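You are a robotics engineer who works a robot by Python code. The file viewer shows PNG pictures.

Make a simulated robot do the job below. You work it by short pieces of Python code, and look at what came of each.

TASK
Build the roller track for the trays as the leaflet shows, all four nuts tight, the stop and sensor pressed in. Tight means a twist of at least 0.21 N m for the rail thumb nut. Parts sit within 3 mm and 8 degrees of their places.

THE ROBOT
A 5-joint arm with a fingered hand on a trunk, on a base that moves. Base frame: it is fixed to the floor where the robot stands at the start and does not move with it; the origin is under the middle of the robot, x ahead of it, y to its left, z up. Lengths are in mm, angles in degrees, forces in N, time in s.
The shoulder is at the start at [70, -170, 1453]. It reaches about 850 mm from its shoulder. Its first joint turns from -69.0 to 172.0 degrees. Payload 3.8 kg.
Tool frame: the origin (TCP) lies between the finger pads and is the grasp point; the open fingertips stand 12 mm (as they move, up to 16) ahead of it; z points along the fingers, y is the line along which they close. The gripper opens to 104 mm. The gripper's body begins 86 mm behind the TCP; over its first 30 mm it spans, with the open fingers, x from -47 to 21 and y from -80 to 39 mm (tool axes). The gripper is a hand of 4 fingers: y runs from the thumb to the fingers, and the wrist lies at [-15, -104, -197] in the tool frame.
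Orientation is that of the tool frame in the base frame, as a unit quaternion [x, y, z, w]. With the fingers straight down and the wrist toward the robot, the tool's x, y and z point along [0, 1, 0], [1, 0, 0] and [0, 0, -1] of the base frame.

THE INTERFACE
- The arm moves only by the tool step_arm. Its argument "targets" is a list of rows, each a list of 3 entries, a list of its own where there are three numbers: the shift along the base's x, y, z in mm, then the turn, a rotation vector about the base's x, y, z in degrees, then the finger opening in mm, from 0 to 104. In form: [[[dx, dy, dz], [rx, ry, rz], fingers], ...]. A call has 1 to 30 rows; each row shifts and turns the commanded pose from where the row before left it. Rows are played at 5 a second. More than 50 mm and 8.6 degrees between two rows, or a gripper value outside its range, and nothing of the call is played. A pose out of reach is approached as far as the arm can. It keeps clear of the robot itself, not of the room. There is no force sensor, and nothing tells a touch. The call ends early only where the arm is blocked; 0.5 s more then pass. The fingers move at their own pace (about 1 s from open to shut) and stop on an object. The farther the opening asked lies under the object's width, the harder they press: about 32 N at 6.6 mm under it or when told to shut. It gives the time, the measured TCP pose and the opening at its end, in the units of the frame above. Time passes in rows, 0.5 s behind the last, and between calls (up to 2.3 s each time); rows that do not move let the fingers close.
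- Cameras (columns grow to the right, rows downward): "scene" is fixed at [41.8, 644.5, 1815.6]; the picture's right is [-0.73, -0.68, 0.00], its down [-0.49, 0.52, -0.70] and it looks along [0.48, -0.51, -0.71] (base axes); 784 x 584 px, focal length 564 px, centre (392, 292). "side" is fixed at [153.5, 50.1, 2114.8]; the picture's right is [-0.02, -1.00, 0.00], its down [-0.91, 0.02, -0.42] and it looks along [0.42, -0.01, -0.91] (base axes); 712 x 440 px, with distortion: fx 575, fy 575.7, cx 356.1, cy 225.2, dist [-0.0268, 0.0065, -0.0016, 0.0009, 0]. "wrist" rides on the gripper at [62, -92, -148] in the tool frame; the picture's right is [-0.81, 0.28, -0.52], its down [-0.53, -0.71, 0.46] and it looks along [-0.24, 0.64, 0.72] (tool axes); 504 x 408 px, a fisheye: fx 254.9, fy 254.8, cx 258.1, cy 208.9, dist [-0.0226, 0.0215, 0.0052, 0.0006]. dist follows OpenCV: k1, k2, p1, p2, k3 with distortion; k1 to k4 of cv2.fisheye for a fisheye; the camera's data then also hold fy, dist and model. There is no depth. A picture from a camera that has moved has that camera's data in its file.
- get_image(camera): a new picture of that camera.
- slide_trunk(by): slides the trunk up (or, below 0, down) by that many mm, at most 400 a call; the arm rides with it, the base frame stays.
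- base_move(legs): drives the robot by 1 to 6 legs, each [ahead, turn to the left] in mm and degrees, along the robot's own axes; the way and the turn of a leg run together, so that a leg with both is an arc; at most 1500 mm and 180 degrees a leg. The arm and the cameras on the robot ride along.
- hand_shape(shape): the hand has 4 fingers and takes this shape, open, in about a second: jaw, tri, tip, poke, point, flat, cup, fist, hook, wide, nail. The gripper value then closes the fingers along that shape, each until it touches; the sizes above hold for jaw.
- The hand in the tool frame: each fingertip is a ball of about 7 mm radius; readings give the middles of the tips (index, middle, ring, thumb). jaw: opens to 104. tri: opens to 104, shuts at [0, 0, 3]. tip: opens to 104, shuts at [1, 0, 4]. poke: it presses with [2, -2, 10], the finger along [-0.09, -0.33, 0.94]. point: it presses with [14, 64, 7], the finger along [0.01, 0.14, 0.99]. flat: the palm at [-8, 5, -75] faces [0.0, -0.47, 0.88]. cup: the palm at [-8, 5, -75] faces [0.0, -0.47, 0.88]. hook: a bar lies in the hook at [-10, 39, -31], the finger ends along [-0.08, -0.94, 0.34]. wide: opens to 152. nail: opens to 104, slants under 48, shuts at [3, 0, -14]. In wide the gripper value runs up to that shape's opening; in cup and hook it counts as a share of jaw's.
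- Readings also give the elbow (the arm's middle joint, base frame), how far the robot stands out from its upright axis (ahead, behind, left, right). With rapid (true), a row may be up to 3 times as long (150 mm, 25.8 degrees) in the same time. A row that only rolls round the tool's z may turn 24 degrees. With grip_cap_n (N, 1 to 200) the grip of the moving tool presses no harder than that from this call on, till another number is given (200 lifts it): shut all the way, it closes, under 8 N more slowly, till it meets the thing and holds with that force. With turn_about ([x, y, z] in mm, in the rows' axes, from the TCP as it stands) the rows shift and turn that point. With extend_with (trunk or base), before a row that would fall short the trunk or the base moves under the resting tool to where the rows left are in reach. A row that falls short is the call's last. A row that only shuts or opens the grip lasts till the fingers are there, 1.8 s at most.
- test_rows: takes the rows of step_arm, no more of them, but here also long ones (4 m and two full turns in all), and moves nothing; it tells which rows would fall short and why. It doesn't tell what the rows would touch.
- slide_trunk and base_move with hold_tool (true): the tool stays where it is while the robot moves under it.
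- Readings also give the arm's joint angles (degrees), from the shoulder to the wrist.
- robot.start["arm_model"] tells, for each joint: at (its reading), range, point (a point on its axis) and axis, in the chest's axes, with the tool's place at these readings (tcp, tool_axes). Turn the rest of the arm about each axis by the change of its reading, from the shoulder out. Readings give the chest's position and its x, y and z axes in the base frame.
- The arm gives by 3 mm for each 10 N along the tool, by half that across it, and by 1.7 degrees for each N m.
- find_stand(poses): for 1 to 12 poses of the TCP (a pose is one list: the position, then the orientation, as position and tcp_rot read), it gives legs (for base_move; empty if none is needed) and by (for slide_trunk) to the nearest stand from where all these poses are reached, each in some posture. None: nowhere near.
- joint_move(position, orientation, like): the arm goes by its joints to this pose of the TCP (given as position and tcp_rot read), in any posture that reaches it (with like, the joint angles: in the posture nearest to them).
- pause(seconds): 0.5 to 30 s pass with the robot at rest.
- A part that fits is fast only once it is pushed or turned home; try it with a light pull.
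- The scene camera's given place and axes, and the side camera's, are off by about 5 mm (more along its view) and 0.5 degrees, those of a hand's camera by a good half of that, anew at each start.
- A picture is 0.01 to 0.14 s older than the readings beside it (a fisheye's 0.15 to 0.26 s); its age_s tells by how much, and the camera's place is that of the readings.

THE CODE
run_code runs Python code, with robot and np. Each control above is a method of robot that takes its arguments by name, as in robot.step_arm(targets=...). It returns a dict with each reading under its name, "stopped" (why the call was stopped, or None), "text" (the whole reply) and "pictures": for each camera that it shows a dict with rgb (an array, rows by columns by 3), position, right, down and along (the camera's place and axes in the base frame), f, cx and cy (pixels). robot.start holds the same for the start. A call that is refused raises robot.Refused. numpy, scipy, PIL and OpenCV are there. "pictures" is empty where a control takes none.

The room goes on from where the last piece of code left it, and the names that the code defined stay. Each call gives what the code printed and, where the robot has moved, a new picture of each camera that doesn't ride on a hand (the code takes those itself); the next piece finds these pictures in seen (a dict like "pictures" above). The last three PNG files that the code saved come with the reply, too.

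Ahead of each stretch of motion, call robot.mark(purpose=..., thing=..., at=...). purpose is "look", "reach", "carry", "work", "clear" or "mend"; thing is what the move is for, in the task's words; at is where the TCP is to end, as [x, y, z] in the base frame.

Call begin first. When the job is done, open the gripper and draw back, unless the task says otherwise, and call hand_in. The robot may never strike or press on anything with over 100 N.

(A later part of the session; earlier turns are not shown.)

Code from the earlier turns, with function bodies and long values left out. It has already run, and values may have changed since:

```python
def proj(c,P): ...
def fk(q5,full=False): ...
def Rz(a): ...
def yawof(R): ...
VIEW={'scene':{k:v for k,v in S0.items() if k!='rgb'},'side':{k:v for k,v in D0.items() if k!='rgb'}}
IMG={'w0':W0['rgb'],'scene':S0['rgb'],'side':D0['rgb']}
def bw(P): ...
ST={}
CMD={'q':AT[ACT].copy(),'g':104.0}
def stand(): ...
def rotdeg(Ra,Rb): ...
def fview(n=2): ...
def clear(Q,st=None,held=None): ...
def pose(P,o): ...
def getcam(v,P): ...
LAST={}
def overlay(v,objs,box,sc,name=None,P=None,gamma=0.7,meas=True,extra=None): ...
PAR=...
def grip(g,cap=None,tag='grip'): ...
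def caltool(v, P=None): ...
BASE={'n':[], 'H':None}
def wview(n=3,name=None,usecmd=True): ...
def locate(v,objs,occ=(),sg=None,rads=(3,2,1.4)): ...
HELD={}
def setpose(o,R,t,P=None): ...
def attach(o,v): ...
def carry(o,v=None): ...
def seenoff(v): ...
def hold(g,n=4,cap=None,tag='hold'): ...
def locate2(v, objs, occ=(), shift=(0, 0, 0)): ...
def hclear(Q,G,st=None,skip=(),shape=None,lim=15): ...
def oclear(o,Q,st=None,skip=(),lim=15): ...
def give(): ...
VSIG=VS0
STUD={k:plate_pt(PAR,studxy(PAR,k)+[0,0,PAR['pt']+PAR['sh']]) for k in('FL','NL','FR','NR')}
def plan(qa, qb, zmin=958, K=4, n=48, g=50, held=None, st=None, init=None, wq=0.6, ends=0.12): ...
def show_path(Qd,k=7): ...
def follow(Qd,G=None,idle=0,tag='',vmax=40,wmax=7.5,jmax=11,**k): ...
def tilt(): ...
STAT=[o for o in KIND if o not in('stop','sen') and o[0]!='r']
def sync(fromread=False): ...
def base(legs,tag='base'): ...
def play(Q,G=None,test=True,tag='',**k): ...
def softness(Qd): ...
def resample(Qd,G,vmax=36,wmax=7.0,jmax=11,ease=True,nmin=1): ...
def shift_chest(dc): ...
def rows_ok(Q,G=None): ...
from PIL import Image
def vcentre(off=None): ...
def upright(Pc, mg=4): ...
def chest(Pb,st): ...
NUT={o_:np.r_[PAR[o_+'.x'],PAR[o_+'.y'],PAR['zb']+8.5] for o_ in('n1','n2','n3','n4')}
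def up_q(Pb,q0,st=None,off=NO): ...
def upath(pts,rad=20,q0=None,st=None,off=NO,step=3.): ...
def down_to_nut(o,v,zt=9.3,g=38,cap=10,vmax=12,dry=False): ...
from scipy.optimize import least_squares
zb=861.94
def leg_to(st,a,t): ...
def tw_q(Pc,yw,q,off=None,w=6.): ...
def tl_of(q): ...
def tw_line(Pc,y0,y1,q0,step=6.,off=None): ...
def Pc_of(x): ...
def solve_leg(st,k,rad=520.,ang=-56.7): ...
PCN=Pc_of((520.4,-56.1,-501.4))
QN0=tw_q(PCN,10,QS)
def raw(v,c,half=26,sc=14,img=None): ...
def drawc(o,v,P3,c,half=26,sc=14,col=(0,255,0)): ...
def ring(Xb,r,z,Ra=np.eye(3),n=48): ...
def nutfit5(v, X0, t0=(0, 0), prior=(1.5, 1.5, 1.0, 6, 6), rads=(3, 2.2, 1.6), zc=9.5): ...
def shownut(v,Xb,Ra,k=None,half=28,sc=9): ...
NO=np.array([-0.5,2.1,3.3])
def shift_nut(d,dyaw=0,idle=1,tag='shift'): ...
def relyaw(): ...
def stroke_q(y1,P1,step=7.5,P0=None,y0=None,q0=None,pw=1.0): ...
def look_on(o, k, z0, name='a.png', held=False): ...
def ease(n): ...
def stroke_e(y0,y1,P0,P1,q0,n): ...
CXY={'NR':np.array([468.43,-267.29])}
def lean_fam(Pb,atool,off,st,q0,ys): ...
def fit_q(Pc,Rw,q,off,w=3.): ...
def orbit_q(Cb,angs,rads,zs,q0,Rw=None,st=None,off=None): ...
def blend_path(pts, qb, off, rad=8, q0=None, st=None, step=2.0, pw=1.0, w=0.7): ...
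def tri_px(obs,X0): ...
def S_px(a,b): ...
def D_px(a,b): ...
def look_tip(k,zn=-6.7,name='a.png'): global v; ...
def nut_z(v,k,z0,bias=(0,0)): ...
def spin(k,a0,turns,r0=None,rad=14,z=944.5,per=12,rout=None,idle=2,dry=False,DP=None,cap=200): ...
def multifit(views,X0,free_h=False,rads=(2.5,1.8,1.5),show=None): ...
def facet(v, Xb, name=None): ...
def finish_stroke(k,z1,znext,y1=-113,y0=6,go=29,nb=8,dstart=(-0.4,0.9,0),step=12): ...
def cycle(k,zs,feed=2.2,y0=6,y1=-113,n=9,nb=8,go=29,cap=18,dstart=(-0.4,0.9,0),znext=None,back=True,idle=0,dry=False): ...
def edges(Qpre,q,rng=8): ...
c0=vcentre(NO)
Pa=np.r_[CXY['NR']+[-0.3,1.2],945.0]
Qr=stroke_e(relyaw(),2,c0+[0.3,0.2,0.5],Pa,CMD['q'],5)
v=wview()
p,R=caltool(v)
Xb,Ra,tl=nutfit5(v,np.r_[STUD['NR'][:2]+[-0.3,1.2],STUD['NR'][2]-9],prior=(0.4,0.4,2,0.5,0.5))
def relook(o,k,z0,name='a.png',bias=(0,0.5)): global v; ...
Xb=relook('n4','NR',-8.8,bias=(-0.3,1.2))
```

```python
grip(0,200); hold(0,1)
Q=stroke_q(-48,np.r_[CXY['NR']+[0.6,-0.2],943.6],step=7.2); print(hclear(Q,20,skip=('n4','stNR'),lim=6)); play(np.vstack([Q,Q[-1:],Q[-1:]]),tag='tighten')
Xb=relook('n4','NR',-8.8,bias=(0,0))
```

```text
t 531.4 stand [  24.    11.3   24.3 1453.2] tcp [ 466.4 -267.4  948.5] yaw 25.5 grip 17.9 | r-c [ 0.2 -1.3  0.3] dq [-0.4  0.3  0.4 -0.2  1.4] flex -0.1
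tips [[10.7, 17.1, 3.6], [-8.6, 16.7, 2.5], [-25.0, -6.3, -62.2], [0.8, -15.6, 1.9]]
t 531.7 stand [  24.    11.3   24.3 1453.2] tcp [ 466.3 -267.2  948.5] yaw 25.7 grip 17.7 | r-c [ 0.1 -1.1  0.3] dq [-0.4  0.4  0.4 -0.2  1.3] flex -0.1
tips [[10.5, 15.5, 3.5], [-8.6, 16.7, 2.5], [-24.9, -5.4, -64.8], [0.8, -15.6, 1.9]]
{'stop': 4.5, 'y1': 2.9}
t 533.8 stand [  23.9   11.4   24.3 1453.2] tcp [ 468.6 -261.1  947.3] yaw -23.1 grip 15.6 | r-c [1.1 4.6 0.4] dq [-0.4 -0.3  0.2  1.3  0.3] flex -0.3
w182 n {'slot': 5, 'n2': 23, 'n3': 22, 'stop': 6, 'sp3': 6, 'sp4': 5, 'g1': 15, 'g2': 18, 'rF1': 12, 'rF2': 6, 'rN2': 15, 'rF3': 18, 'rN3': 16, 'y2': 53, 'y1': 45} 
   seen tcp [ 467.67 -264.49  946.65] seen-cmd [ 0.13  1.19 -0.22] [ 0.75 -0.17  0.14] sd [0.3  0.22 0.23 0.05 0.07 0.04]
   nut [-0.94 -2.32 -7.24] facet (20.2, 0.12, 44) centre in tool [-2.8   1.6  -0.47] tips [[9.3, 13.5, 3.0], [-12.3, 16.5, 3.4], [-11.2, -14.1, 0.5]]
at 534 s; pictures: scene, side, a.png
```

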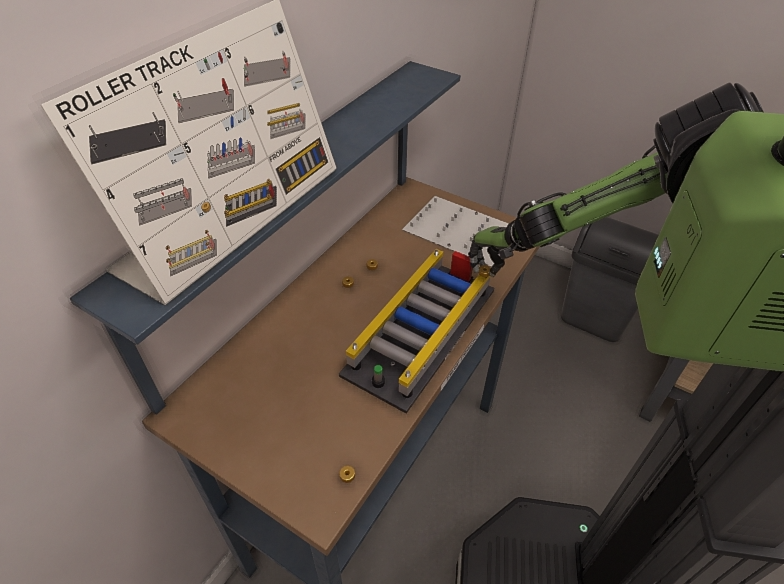

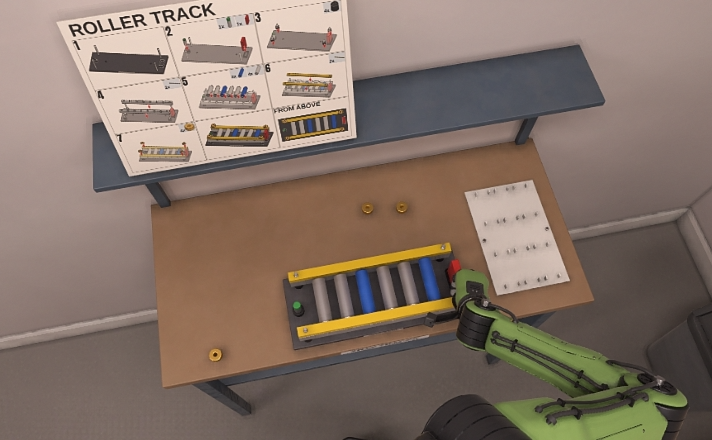

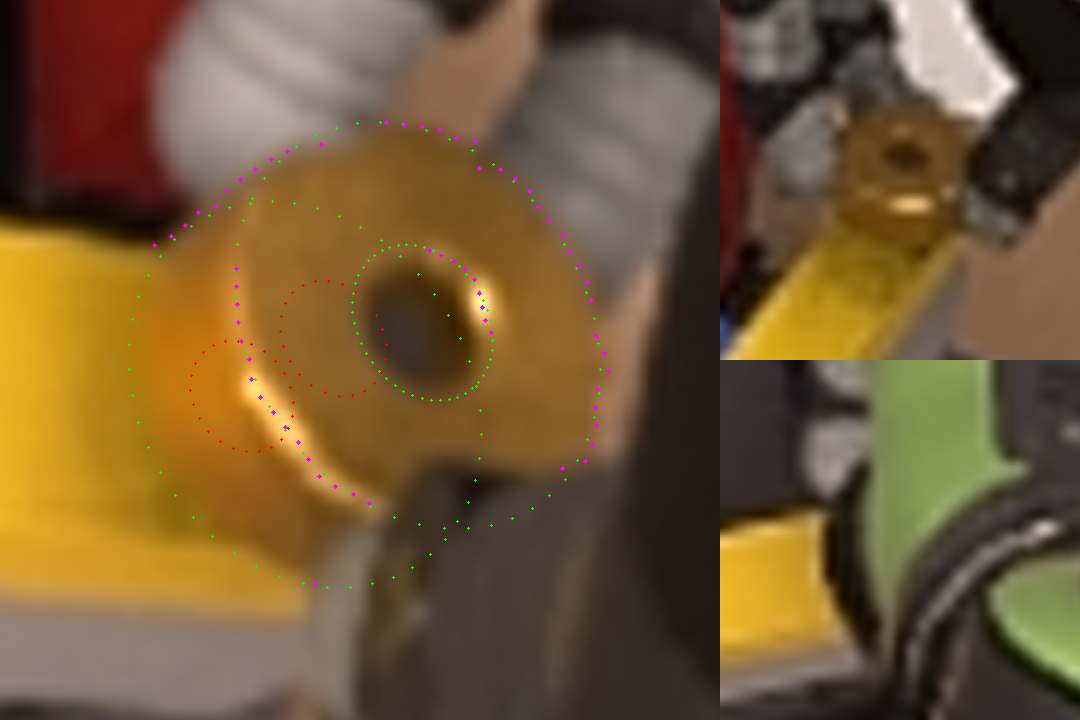

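```python
v=wview(); locate2(v,STAT,occ=('n4',)); VL=v; p,R=caltool(v); dp,dR=seenoff(v); print('loaded',dp.round(2),rotdeg(dR,np.eye(3)).round(2),'chest tilt',np.array(ST['chest axes'])[2])
Xb,Ra,tl=nutfit5(v,np.r_[STUD['NR'][:2],STUD['NR'][2]-9],prior=(0.4,0.4,2,0.5,0.5)); print((Xb-STUD['NR']).round(2),facet(v,Xb))
stA=stand(); lg=solve_leg(stA,'FL',520.4,-56.1); 
def solve_leg(st,k,rad=520.4,ang=-56.1,x0=(50,30.)):
    def f(x):
        c=chest(np.r_[STUD[k][:2],0],leg_to(st,*x)); return c[:2]-Pc_of((rad,ang,0))[:2]
    return least_squares(f,list(x0)).x
lg=solve_leg(stA,'FL'); stC=leg_to(stA,*lg); print(lg,stC)
for nm,st_ in (('A',stA),('C',stC)):
    for o in ('n1','n2','n3'):
        for H_ in (1400,1430,1455,1480):
            s2=np.r_[st_[:3],H_]; u=upright(chest(np.r_[NUT[o][:2],871.5],s2)); print(nm,o,H_,[(round(y),q.round().tolist()) for y,q in u])
```

```text
w183 n {'slot': 22, 'stFR': 9, 'n2': 43, 'n3': 42, 'stop': 24, 'sp3': 8, 'sp4': 9, 'g1': 17, 'g2': 17, 'rF1': 30, 'rF2': 16, 'rN2': 36, 'rF3': 36, 'rN3': 35, 'y2': 46, 'y1': 45} 
   seen tcp [ 467.29 -260.    947.4 ] seen-cmd [-0.25  5.68  0.52] [ 1.39 -0.11  0.29] sd [0.17 0.13 0.12 0.03 0.04 0.03]
loaded [-0.25  5.68  0.52] [ 1.39 -0.11  0.29] chest tilt [0. 0. 1.]
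[-0.02  0.38 -9.05] (22.9, 0.12, 45)
[65.49 33.03] [  72.82   53.58   57.32 1453.2 ]
A n1 1400 []
A n1 1430 []
A n1 1455 []
A n1 1480 []
A n2 1400 [(-39, [29.0, 22.0, 51.0, -49.0, 33.0])]
A n2 1430 [(-37, [32.0, 21.0, 40.0, -41.0, 31.0])]
A n2 1455 [(-35, [37.0, 20.0, 25.0, -30.0, 27.0])]
A n2 1480 []
A n3 1400 [(-52, [25.0, 28.0, 53.0, -53.0, 45.0])]
A n3 1430 [(-49, [27.0, 27.0, 43.0, -44.0, 42.0])]
A n3 1455 [(-46, [31.0, 26.0, 31.0, -34.0, 38.0])]
A n3 1480 []
C n1 1400 [(-10, [-17.0, 10.0, 113.0, -60.0, 16.0])]
C n1 1430 [(-9, [-16.0, 9.0, 107.0, -54.0, 15.0])]
C n1 1455 [(-9, [-16.0, 9.0, 101.0, -49.0, 14.0])]
C n1 1480 [(-8, [-15.0, 8.0, 95.0, -44.0, 13.0])]
C n2 1400 []
C n2 1430 []
C n2 1455 []
C n2 1480 []
C n3 1400 [(-63, [-57.0, 69.0, 67.0, -12.0, 123.0]), (-30, [-48.0, 64.0, 49.0, 22.0, 87.0])]
C n3 1430 []
C n3 1455 []
C n3 1480 []
at 534 s; pictures: none, as the robot has not moved
```

```python
grip(29); hold(29,3)
v=wview(); locate2(v,STAT,occ=('n4',)); dp,dR=seenoff(v); print('released',dp.round(2),rotdeg(dR,np.eye(3)).round(2)); p,R=caltool(v)
Xb,Ra,tl=nutfit5(v,np.r_[STUD['NR'][:2],STUD['NR'][2]-9],prior=(0.4,0.4,2,0.5,0.5)); print((Xb-STUD['NR']).round(2),facet(v,Xb),'centre in tool',(R.T@(Xb+[0,0,9.5]-p)).round(2)); VR=v
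Image.fromarray(shownut(v,Xb,Ra,'NR',30,12)).save('a.png')
```

```text
t 535.1 stand [  23.9   11.4   24.3 1453.2] tcp [ 466.4 -265.2  947.4] yaw -24.0 grip 29.9 | r-c [-1.1  0.5  0.5] dq [-0.4 -0.2  0.2  0.4  0.7] flex 0.1
tips [[9.1, 22.4, 4.1], [-9.0, 21.7, 3.8], [-24.5, -6.1, -56.7], [-0.9, -23.3, 2.6]]
t 535.9 stand [  23.9   11.4   24.3 1453.2] tcp [ 468.  -266.   946.6] yaw -23.9 grip 29.3 | r-c [ 0.5 -0.3 -0.3] dq [-0.4 -0.2  0.2  0.5  0.7] flex 0.1
tips [[9.3, 21.1, 4.1], [-9.0, 21.7, 3.8], [-24.2, -7.2, -55.7], [0.0, -22.1, 3.2]]
w184 n {'slot': 23, 'stFR': 8, 'n2': 43, 'n3': 44, 'stop': 29, 'sp3': 9, 'sp4': 8, 'g1': 15, 'g2': 17, 'rF1': 30, 'rF2': 11, 'rN2': 35, 'rF3': 36, 'rN3': 33, 'y2': 52, 'y1': 44} 
   seen tcp [ 466.42 -263.41  947.27] seen-cmd [-1.12  2.27  0.39] [ 1.09  0.06 -0.4 ] sd [0.17 0.13 0.12 0.03 0.04 0.03]
released [-1.12  2.27  0.39] [ 1.09  0.06 -0.4 ]
[ 0.11  0.35 -8.83] (22.8, 0.12, 52) centre in tool [-0.43  3.06  1.77]
at 536 s; pictures: scene, side, a.png
```

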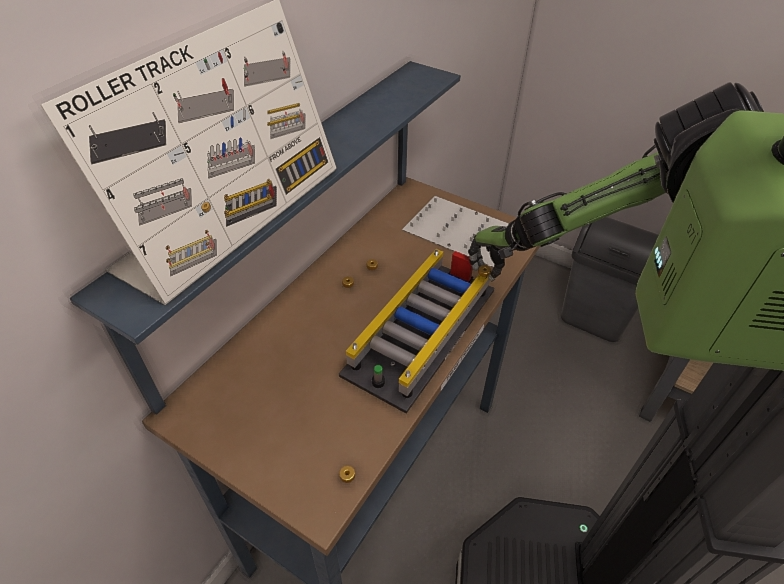

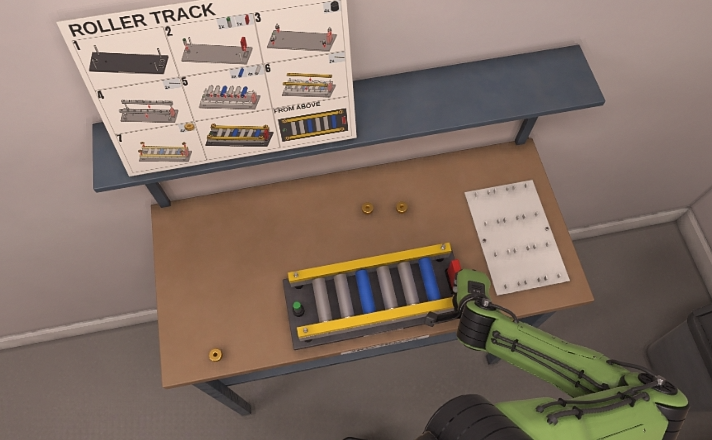

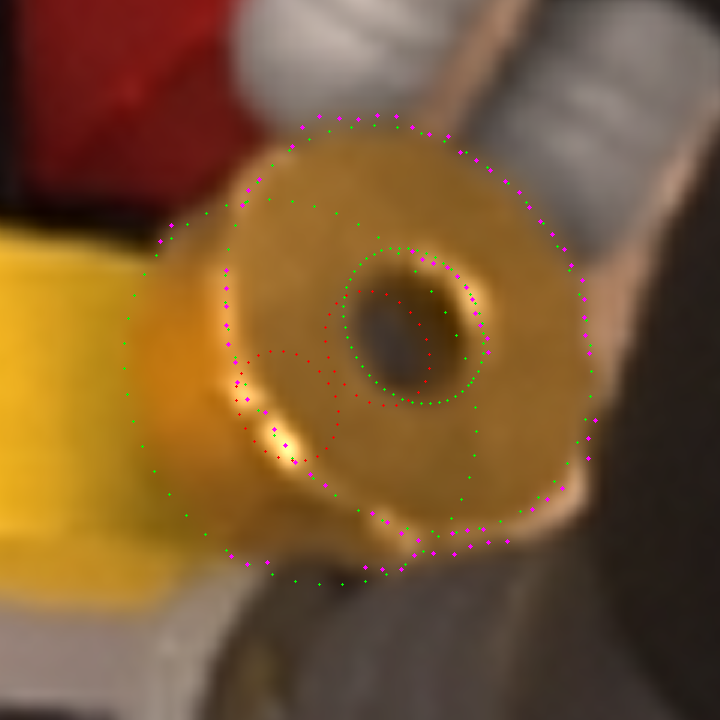

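```python
setpose('n4',np.eye(3),np.r_[STUD['NR'][:2],STUD['NR'][2]-8.85]); HELD.pop('n4',None)
for yw in (10,0,-10,-20,-30,-40,-60,-80,-100):
    q=QN0; out=[]
    for y_ in np.linspace(10,yw,8): q=tw_q(PCN,y_,q)
    for z in (-490,-494,-498,-502,-506,-510): out.append(round(float(tl_of(tw_q(np.r_[PCN[:2],z],yw,q))),1))
    print(yw,out)
stB=np.array([100,-100,37.6,1453.])
for o in ('n2','n3'):
    for H_ in (1430,1453): print('B',o,H_,[(round(y),q.round().tolist()) for y,q in upright(chest(np.r_[NUT[o][:2],871.5],np.r_[stB[:3],H_]))])
for o in ('n2','n3'):
    u=upright(chest(np.r_[NUT[o][:2],871.5],stand())); q=u[0][1]; qh=up_q(np.r_[NUT[o][:2],897],q); print(o,q.round(1),qh.round(1),softness(np.array([q,qh])),clear(np.array([q,qh])),hclear(np.array([q]),38,skip=(o,),lim=30))
```

```text
10 [5.2, 2.6, 0.6, 1.0, 2.5, 3.8]
0 [4.8, 3.2, 1.7, 0.5, 0.6, 1.7]
-10 [3.4, 2.4, 1.4, 0.6, 0.1, 0.8]
-20 [1.7, 1.1, 0.6, 0.2, 0.2, 0.6]
-30 [0.1, 0.1, 0.3, 0.4, 0.6, 0.7]
-40 [1.0, 0.9, 0.8, 0.8, 0.7, 0.6]
-60 [1.2, 0.9, 0.7, 0.4, 0.1, 0.2]
-80 [0.3, 0.0, 0.3, 0.6, 0.9, 1.2]
-100 [0.1, 0.2, 0.5, 0.7, 1.0, 1.3]
B n2 1430 [(-43, [7.0, 26.0, 75.0, -55.0, 46.0])]
B n2 1453 [(-41, [8.0, 25.0, 70.0, -49.0, 43.0])]
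B n3 1430 [(-57, [-1.0, 32.0, 79.0, -60.0, 63.0])]
B n3 1453 [(-54, [-0.0, 31.0, 74.0, -53.0, 59.0])]
n2 [ 36.2  20.2  26.9 -31.1  27.7] [ 31.7  21.1  40.4 -41.   30.7] [0.49 0.87] {'shelf': 54, 'wall': 74, 'bench': 36, 'leaf': 85} {'bench': 1.6}
n3 [ 30.5  25.9  32.5 -35.2  38.7] [ 27.   27.   43.6 -44.3  42.3] [0.65 0.92] {'shelf': 62, 'bench': 36} {'bench': 1.6}
at 536 s; pictures: none, as the robot has not moved
```

```python
if 'n4' not in STAT: pass
sync()
def qcentre(q,st=None,off=None):
    st=stand() if st is None else st; p,R=fk(q); return Rz(st[2])@(p+R@(NO if off is None else off))+[st[0],st[1],st[3]]
def rise_q(dz,dyaw=0,n=8):
    c0=vcentre(NO); y0=relyaw(); q=CMD['q']; Q=[q]; st=stand()
    for t in np.arange(1,n+1)/n: q=tw_q(chest(c0+[0,0,dz*t],st),y0+dyaw*t,q,w=1.0); Q.append(q)
    return np.array(Q)
o='n3'; qg=upright(chest(np.r_[NUT[o][:2],871.5],stand()))[0][1]; qh=up_q(np.r_[NUT[o][:2]-[1,1],897],qg)
Q1=rise_q(20); Q2=plan(Q1[-1],qh,zmin=972,g=38,ends=0.22); Qd=np.vstack([Q1,Q2[1:]]); Gd=np.r_[np.full(len(Q1),29.),np.linspace(30,38,len(Q2)-1)]; show_path(Qd,14)
print(hclear(Q1,29,lim=6),hclear(Q2,38,lim=25),clear(Qd),softness(Qd).min()); Q,G=resample(Qd,Gd); print(len(Q),rows_ok(Q,G)); print([qcentre(q).round().tolist() for q in Q[:5]])
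```

```text
sync [-0.1  0.2  0.1] off sheet [0.1 0.1 0.1]
[[467, -266, 947], [467, -266, 957], [467, -266, 967], [495, -260, 974], [521, -255, 978], [552, -250, 981], [578, -245, 985], [605, -239, 990], [632, -234, 994], [667, -229, 995], [692, -226, 988], [715, -222, 972], [731, -218, 946], [737, -211, 900]]
{'stop': 2.2, 'n4': 1.7, 'y1': 4.2} {'stop': 14.0, 'stNR': 17.7, 'n3': 17.7, 'n4': 8.9, 'y1': 24.3} {'shelf': 55, 'bench': 62} 0.6850338864728152
13 every row is in reach
[[469.0, -267.0, 961.0], [499.0, -261.0, 971.0], [532.0, -255.0, 976.0], [565.0, -249.0, 980.0], [598.0, -242.0, 985.0]]
at 536 s; pictures: scene, side
```

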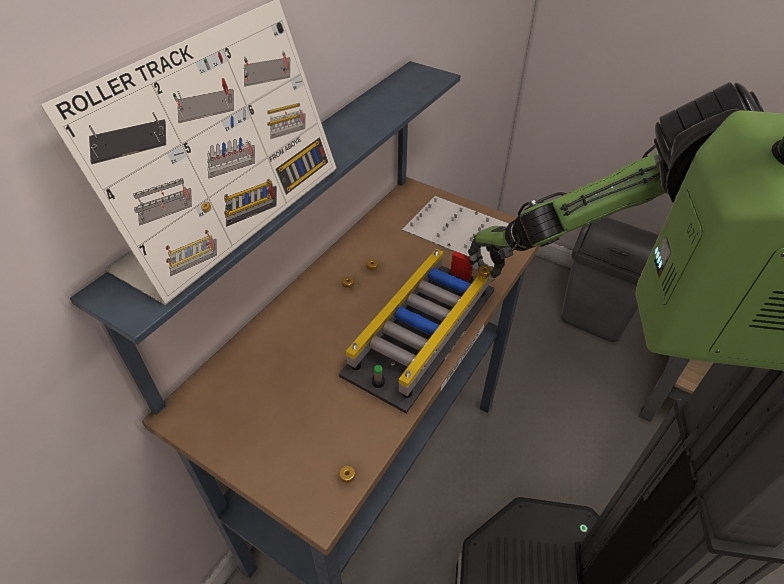

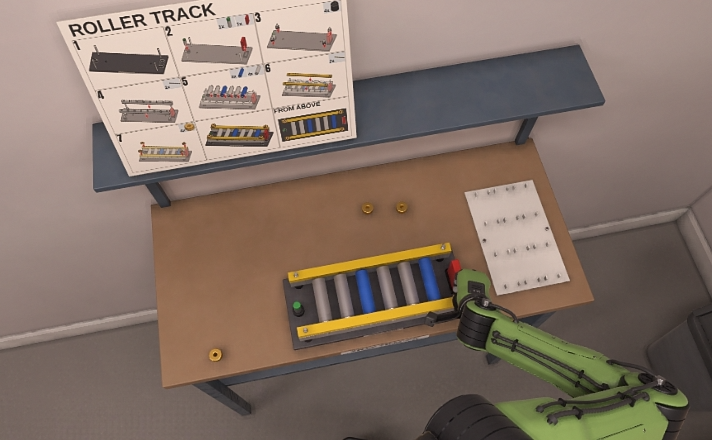

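```python
def leave_rows(qh,dz=26,zmin=978,g0=29,g1=38,ends=0.2,st=None):
    Q1=rise_q(dz); Q2=plan(Q1[-1],qh,zmin=zmin,g=g1,ends=ends); Q,G=resample(Q2,np.linspace(g0+3.5,g1,len(Q2)))
    Q=np.vstack([Q1[[3,7]],Q]); G=np.r_[g0,g0,G]; print(hclear(Q2,g1,lim=20),clear(Q2),len(Q),rows_ok(Q,G),[qcentre(q).round().tolist() for q in Q[:4]]); return Q,G
Q,G=leave_rows(qh)
robot.mark(purpose='reach',thing='rail thumb nut',at=[float(a) for a in bw(np.r_[NUT['n3'][:2],875.])])
play(np.vstack([Q,Q[-1:],Q[-1:]]),np.r_[G,38,38],tag='over n3')
def look_loose(o,name='a.png'):
    global v
    if o in STAT: STAT.remove(o)
    v=wview(); locate(v,STAT,occ=(o,)); t0=pose(PAR,o)[1]
    Xb,Ra,tl=nutfit5(v,np.r_[t0[:2],zb],prior=(2,2,0.05,0.3,0.3)); setpose(o,np.eye(3),np.r_[Xb[:2],zb]); print(o,'moved',(Xb-t0).round(2),LAST['nut']['n'])
    Image.fromarray(shownut(v,Xb,Ra,None,30,12)).save(name)
look_loose('n3')
Image.fromarray(np.clip(IMG[v],0,255).astype(np.uint8)).resize((1008,816),Image.LANCZOS).save('b.png')
```

```text
{'stop': 19.4, 'n3': 17.7, 'n4': 14.6} {'shelf': 50, 'bench': 62} 14 every row is in reach [[469.0, -267.0, 953.0], [469.0, -267.0, 966.0], [486.0, -263.0, 974.0], [520.0, -257.0, 981.0]]
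t 539.2 stand [  23.9   11.4   24.3 1453.2] tcp [ 735.9 -210.4  899.3] yaw -25.3 grip 37.1 | r-c [-1.2  0.1 -1.2] dq [-0.9 -0.1  1.2 -0.2  1. ] flex 0.2
w185 n {'plate': 3, 'n2': 43} 
   seen tcp [ 738.2  -209.58  900.55] seen-cmd [1.09 0.95 0.05] [ 0.04 -0.04  0.02] sd [0.33 0.26 0.35 0.07 0.07 0.08]
n3 moved [ 1.22 -1.28  0.  ] (44, 12, 13)
at 539 s; pictures: scene, side, a.png, b.png
```

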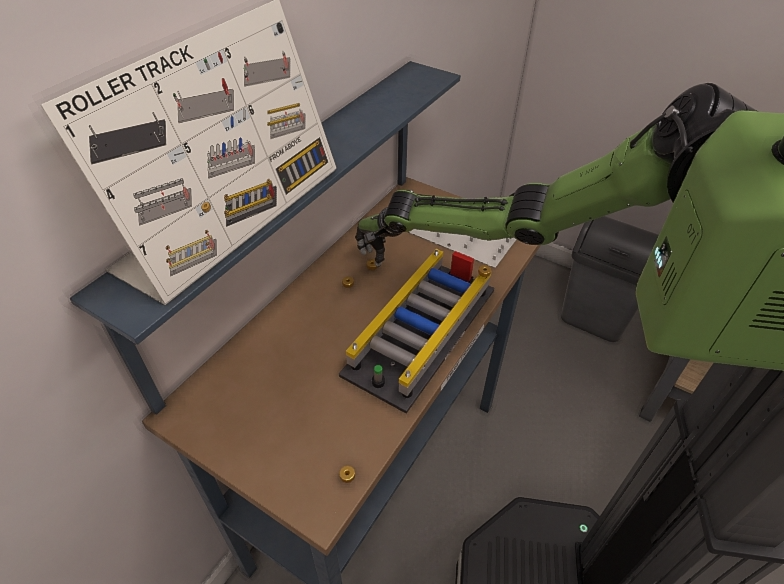

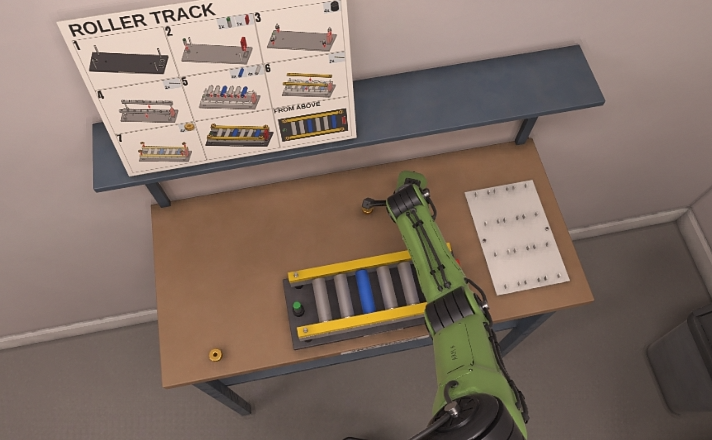

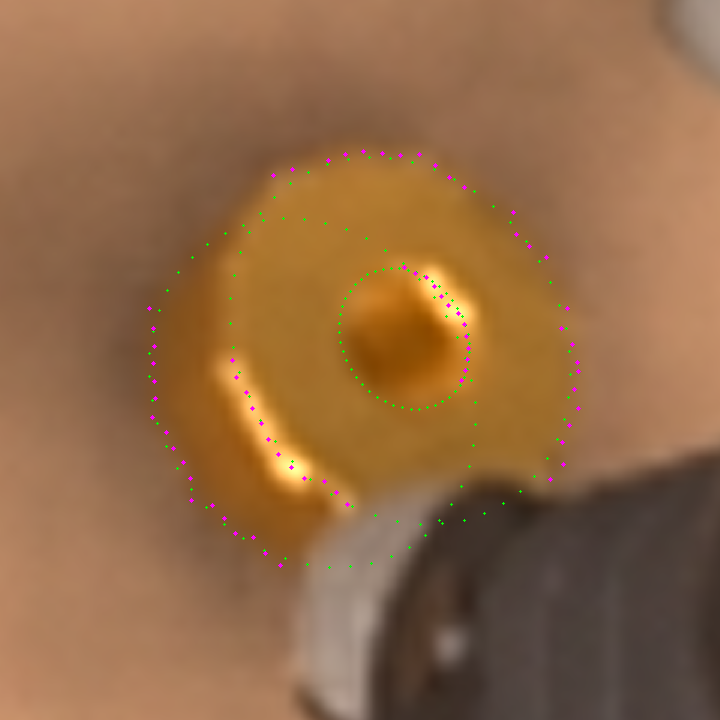

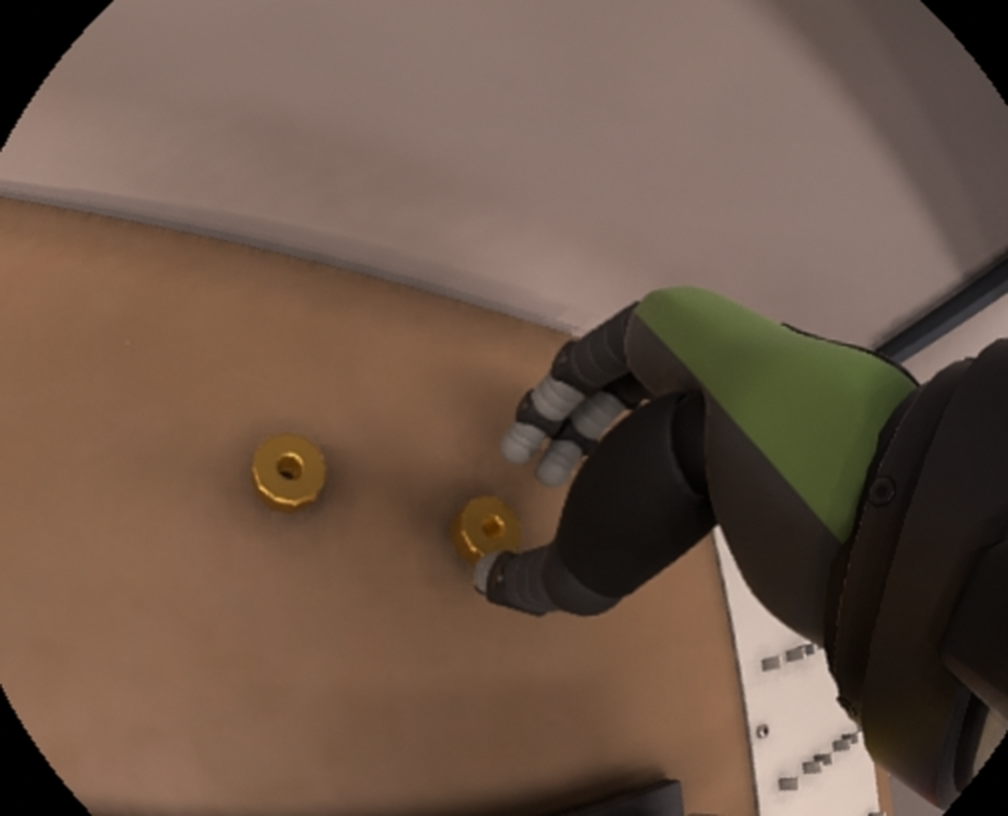

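```python
NO=np.array([-0.4,2.1,3.3])
down_to_nut('n3',v,zt=9.6,cap=12)
def held_nut(o,name='a.png'):
    global v
    v=wview()
    try: locate(v,STAT,occ=(o,))
    except Exception as e: print('no landmarks')
    p,R=caltool(v); X0=p+R@NO; Xb,Ra,tl=nutfit5(v,np.r_[X0[:2],zb],prior=(2,2,0.1,2,2)); setpose(o,Ra,Xb); attach(o,v); print('lean',tl.round(1),LAST['nut']['n'],'give',give())
    Image.fromarray(shownut(v,Xb,Ra,None,30,12)).save(name)
held_nut('n3')
```

```text
{'bench': 1.8} {'shelf': 62, 'bench': 36} [ 30.9  26.1  31.7 -34.9  38.8]
t 541.2 stand [  23.9   11.4   24.3 1453.2] tcp [ 737.1 -210.5  875.3] yaw -22.8 grip 33.1 | r-c [-0.6  1.3  0.3] dq [-1.3 -0.2  2.  -0.9  1.1] flex 0.0
t 542.7 stand [  23.9   11.4   24.3 1453.2] tcp [ 737.4 -210.6  875.4] yaw -22.8 grip 21.2 | r-c [-0.3  1.2  0.4] dq [-1.2 -0.2  1.8 -0.7  1.1] flex 0.1
tips [[8.8, 17.5, 3.7], [-8.8, 15.9, 4.3], [-24.8, -6.2, -60.6], [0.1, -20.5, 2.9]]
t 543.0 stand [  23.9   11.4   24.3 1453.2] tcp [ 737.5 -210.7  875.3] yaw -22.8 grip 21.7 | r-c [-0.2  1.1  0.3] dq [-1.1 -0.2  1.7 -0.7  1.1] flex 0.1
tips [[8.8, 17.5, 3.7], [-8.8, 15.9, 4.3], [-24.6, -5.2, -62.6], [0.1, -20.5, 2.9]]
w186 n {'n2': 41} 
   seen tcp [ 738.8  -210.96  875.54] seen-cmd [1.09 0.85 0.55] [ 0.02 -0.04  0.02] sd [0.33 0.24 0.53 0.08 0.08 0.08]
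held n3 origin in tool [ 0.04  2.08 13.6 ] axis z in tool [  0.33  -1.87 -57.27] x-axis angle 67.49
lean [-1.6  1. ] (45, 14, 16) give 0.3098559951254174
at 543 s; pictures: scene, side, a.png
```

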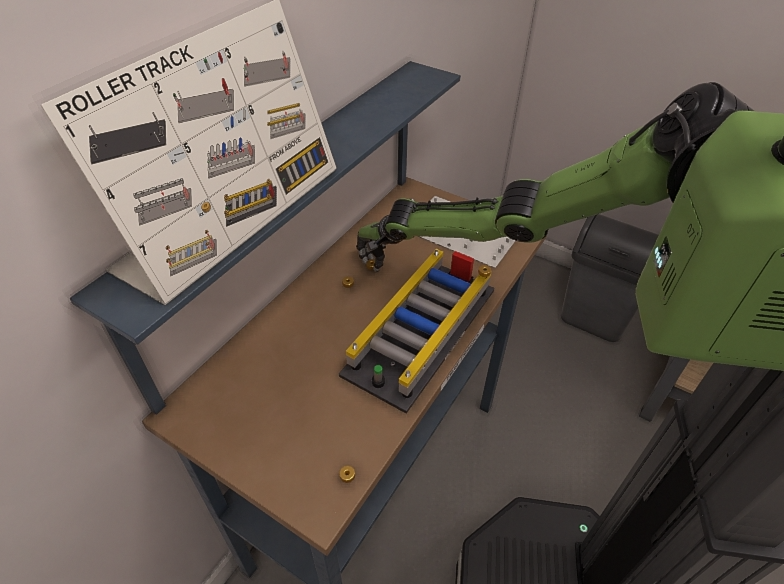

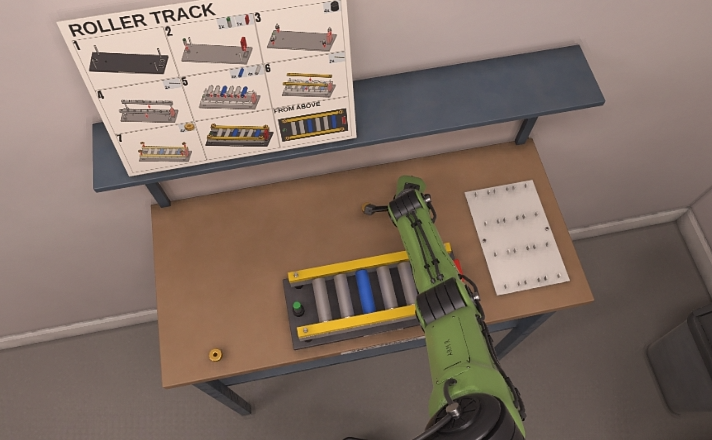

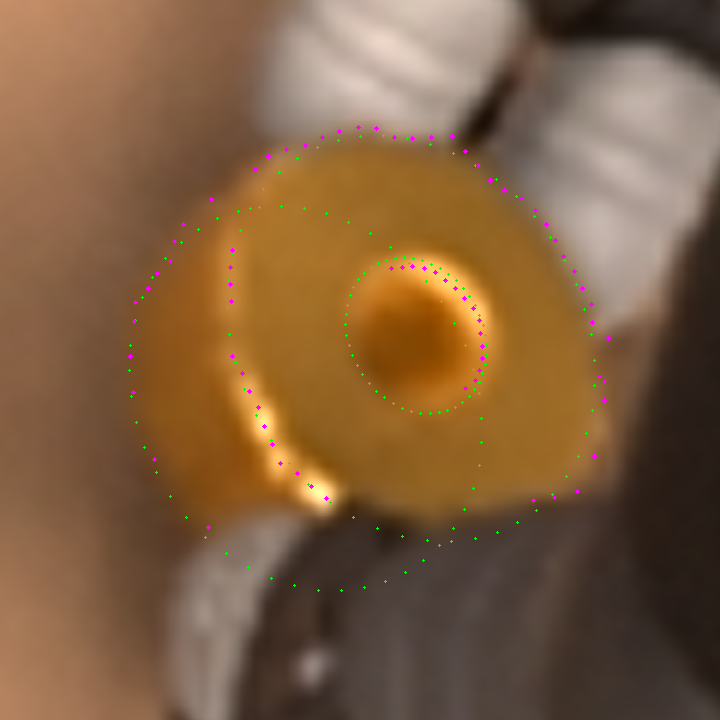

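```python
def lift_rows(qb,o,dz=28,zmin=975,ends=0.25):
    Q1=upath([vcentre(NO)+[0,0,dz]],rad=0); Q2=plan(Q1[-1],qb,zmin=zmin,g=20,held=o,ends=ends); Qd=np.vstack([Q1,Q2[1:]]); show_path(Qd,10)
    print(hclear(Qd[4:],20,skip=(o,),lim=20),oclear(o,Qd[4:],lim=20),clear(Qd),'soft %.2f'%softness(Qd).min()); return Qd
def leg_clear(q,st,lg,o=None,g=20):
    out={}
    for t in np.linspace(0,1,9):
        s2=leg_to(st,lg[0]*t,lg[1]*t)
        for d in (hclear(q[None],g,s2,skip=(o,),lim=40),oclear(o,q[None],s2,lim=40) if o else {},clear(q[None],s2)):
            for k_,x in d.items(): out[k_]=min(out.get(k_,999),x)
    return out
stA=stand(); lg=solve_leg(stA,'FL'); print(lg,leg_to(stA,*lg))
qmid=tw_q(np.r_[Pc_of((585,-51,0))[:2],980-stA[3]],-35,np.array([-25,48,100,-50,75.]),w=0.5); print(qmid.round(1),tl_of(qmid),yawof(fk(qmid)[1]),qcentre(qmid))
Qd=lift_rows(qmid,'n3'); print(leg_clear(qmid,stA,lg,'n3'))
```

```text
[65.51 33.03] [  72.82   53.59   57.32 1453.2 ]
[-29.   52.2 111.2 -56.8  75.6] 8.185905627591593 -39.02012039961783 [ 546.47 -251.6   980.  ]
[[738, -212, 875], [738, -212, 894], [739, -215, 928], [727, -219, 973], [704, -222, 1001], [669, -226, 1006], [638, -232, 998], [607, -239, 991], [579, -244, 989], [544, -251, 983]]
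{'bench': 14.3} {'bench': 11.5} {'shelf': 47, 'bench': 36} soft 0.62
{'stop': 25.1, 'y2': 34.0, 'rF1': 37.7, 'rN3': 38.0}
at 543 s; pictures: none, as the robot has not moved
```

```python
robot.mark(purpose='carry',thing='rail thumb nut',at=[float(a) for a in bw(np.r_[STUD['FL'][:2],953.])])
follow(Qd,tag='lift n3')
base([[float(lg[0]),float(lg[1])]])
print(stand(),chest(np.r_[STUD['FL'][:2],0],stand()),PCN,BASE['off'],ST['chest position'],ST['trunk travel left (down, up)'])
```

```text
t 545.8 stand [  23.9   11.4   24.3 1453.2] tcp [ 543.3 -248.7  984. ] yaw -14.9 grip 20.8 | r-c [-0.9  1.8  1. ] dq [-0.3 -0.2  0.7 -0.2  0.6] flex 0.0
sync [-5.8  1.6  3.8] off sheet [-0.7  6.   3.8]
t 547.9 stand [  75.4   49.5   57.2 1450. ] tcp [648.6 113.8 983.9] yaw 17.9 grip 20.8 | r-c [-0.5 -1.2  0.3] dq [-0.4 -0.2  0.7 -0.2  0.6] flex 0.5
[  75.44   49.52   57.2  1450.  ] [  293.14  -426.93 -1450.  ] [ 290.25 -431.94 -501.4 ] [ 0.   0.  -0.6] [65.1, 62.5, 1454.6] [-907.0, 33.0]
at 548 s; pictures: scene, side
```

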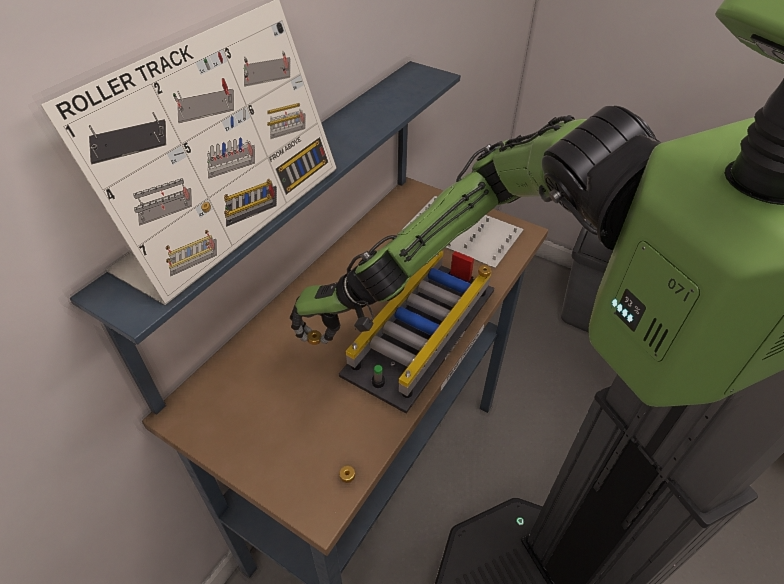

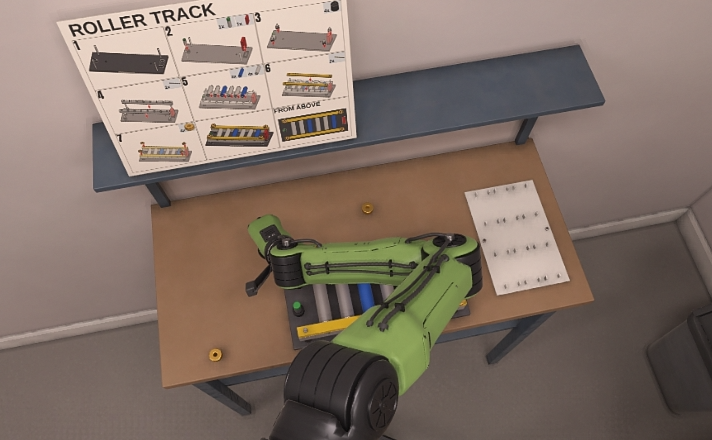

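```python
def resheet():
    e=CMD['p']-fk(CMD['q'])[0]; shift_chest(e); print('chest shifted',e.round(1),'stand',stand().round(1))
resheet(); print(CMD['p']-fk(CMD['q'])[0],chest(np.r_[STUD['FL'][:2],949.4],stand()))
def hover_q(k,zfoot,yw=-25.,corr=np.zeros(3),hz=9.8,st=None):
    st=stand() if st is None else st; Pc=chest(np.r_[STUD[k][:2],zfoot+hz]-corr,st); q=QN0
    for y_ in np.linspace(10,yw,6): q=tw_q(PCN,y_,q)
    return tw_q(Pc,yw,q)
qh=hover_q('FL',949.5,corr=np.array([0,1,0.])); print(qh.round(1),tl_of(qh))
Qd=plan(CMD['q'],qh,zmin=970,g=20,held='n3',ends=0.3); show_path(Qd,8); print(hclear(Qd,20,skip=('n3',),lim=20),oclear('n3',Qd,lim=20),clear(Qd))
Q,G=resample(Qd,np.zeros(len(Qd))); Pc=chest(np.r_[STUD['FL'][:2],949.4],stand())
Qa=tw_line(Pc,-25,8,qh,step=8); Qb=tw_line(Pc,8,-113,Qa[-1],step=15); print([round(float(tl_of(q)),1) for q in Qb])
print(edges(np.vstack([Q,Qa[:-1]]),Qa[-1]),edges(np.vstack([Q,Qb[3:-2]]),Qb[-2],rng=12))
```

```text
chest shifted [-0.7  6.   3.8] stand [  70.    52.2   57.2 1453.8]
[0. 0. 0.] [ 293.84 -432.91 -504.43]
[-49.2  66.5 113.6 -39.6  86.1] 0.06473200576151915
[[649, 115, 984], [642, 109, 984], [633, 102, 985], [624, 96, 987], [617, 92, 988], [609, 86, 984], [600, 75, 975], [591, 63, 963]]
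{'stFL': 12.0, 'y2': 18.3} {'stFL': 9.0, 'y2': 15.2} {}
[2.4, 0.6, 0.6, 1.0, 1.0, 0.4, 0.4, 0.9, 1.0, 0.2]
(array([-2.3,  3.7]), array([-0.61, -0.11,  0.78])) (array([-6.7,  9.7]), array([-0.34, -0.77,  0.54]))
at 548 s; pictures: scene, side
```

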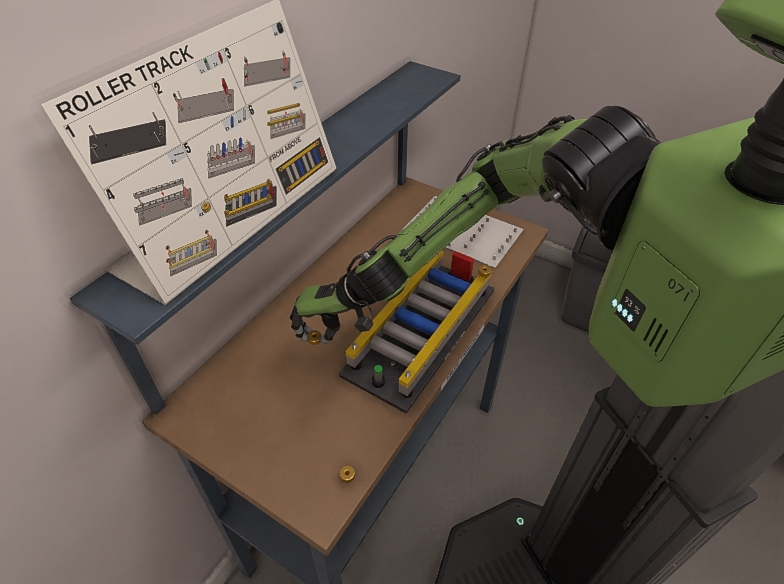

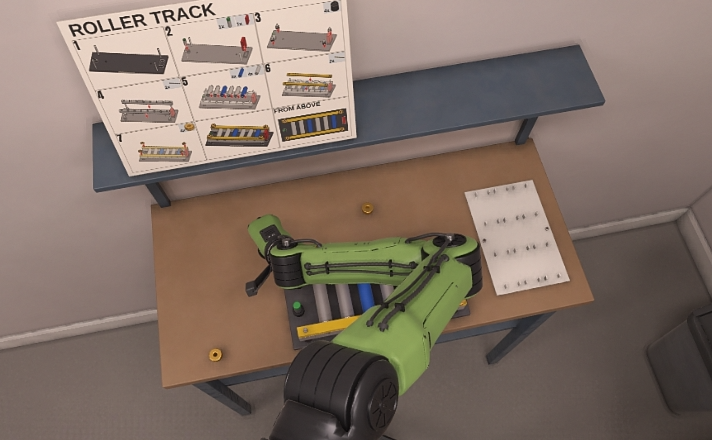

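```python
follow(Qd,idle=2,tag='over FL')
def look_held_nut(o,k,name='a.png',t0=(0,0),pz=0.4):
    global v
    v=wview(); fview(); carry(o); locate2(v,STAT,occ=(o,)); carry(o,v); p,R=caltool(v); X0=pose(PAR,o)[1]
    Xb,Ra,tl=nutfit5(v,X0,t0,prior=(1.5,1.5,pz,8,8)); setpose(o,Ra,Xb); attach(o,v)
    print('   foot - stud',(Xb-STUD[k]).round(2),'lean',tl.round(1),'centre in tool',(R.T@(Xb+Ra@[0,0,9.5]-p)).round(2),LAST['nut']['n'],'give %.1f tilt %.2f'%(give(),tilt()))
    o1=shownut(v,Xb,Ra,k,30,12); X=np.r_[STUD[k][:2],Xb[2]]
    o2=[]
    for w in ('scene_now','side_now'):
        c=proj(getcam(w,PAR),X+[0,0,2])[0].round(); o_=raw(w,c,15,12); drawc(o_,w,ring(Xb,13.05,13.7,Ra,n=24),c,15,12); drawc(o_,w,np.vstack([ring(STUD[k],3.8,z,n=12) for z in (0,-11.4)]),c,15,12,col=(255,0,0)); o2.append(o_)
    Image.fromarray(np.hstack([o1,np.vstack(o2)])).save(name); return Xb
Xn=look_held_nut('n3','FL')
Image.fromarray(overlay(v,[o for o in STAT],(0,0,504,408),2)).save('b.png')
```

```text
t 549.7 stand [  69.8   52.7   57.2 1453.8] tcp [590.4  63.7 962.6] yaw 32.2 grip 21.2 | r-c [-0.7  0.8 -0. ] dq [-0.1 -0.4  0.4  0.2  0.2] flex -0.0
w187 n {'plate': 21, 'sock': 30, 'stNL': 7, 'n1': 42, 'n2': 41, 'sen': 32, 'sp2': 10, 'g1': 15, 'rN1': 49, 'rF2': 18, 'rN2': 9, 'y2': 29, 'y1': 12} 
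   seen tcp [591.39  64.05 962.15] seen-cmd [ 0.28  1.2  -0.45] [ 0.57  0.71 -0.09] sd [0.16 0.21 0.13 0.06 0.04 0.03]
held n3 origin in tool [-1.43  2.43 13.57] axis z in tool [  3.83  -2.02 -57.13] x-axis angle 122.06
   foot - stud [ 0.93 -0.37  3.71] lean [-3.   1.7] centre in tool [-0.79  2.09  4.09] (38, 18, 14) give -0.0 tilt -0.04
at 550 s; pictures: scene, side, a.png, b.png
```

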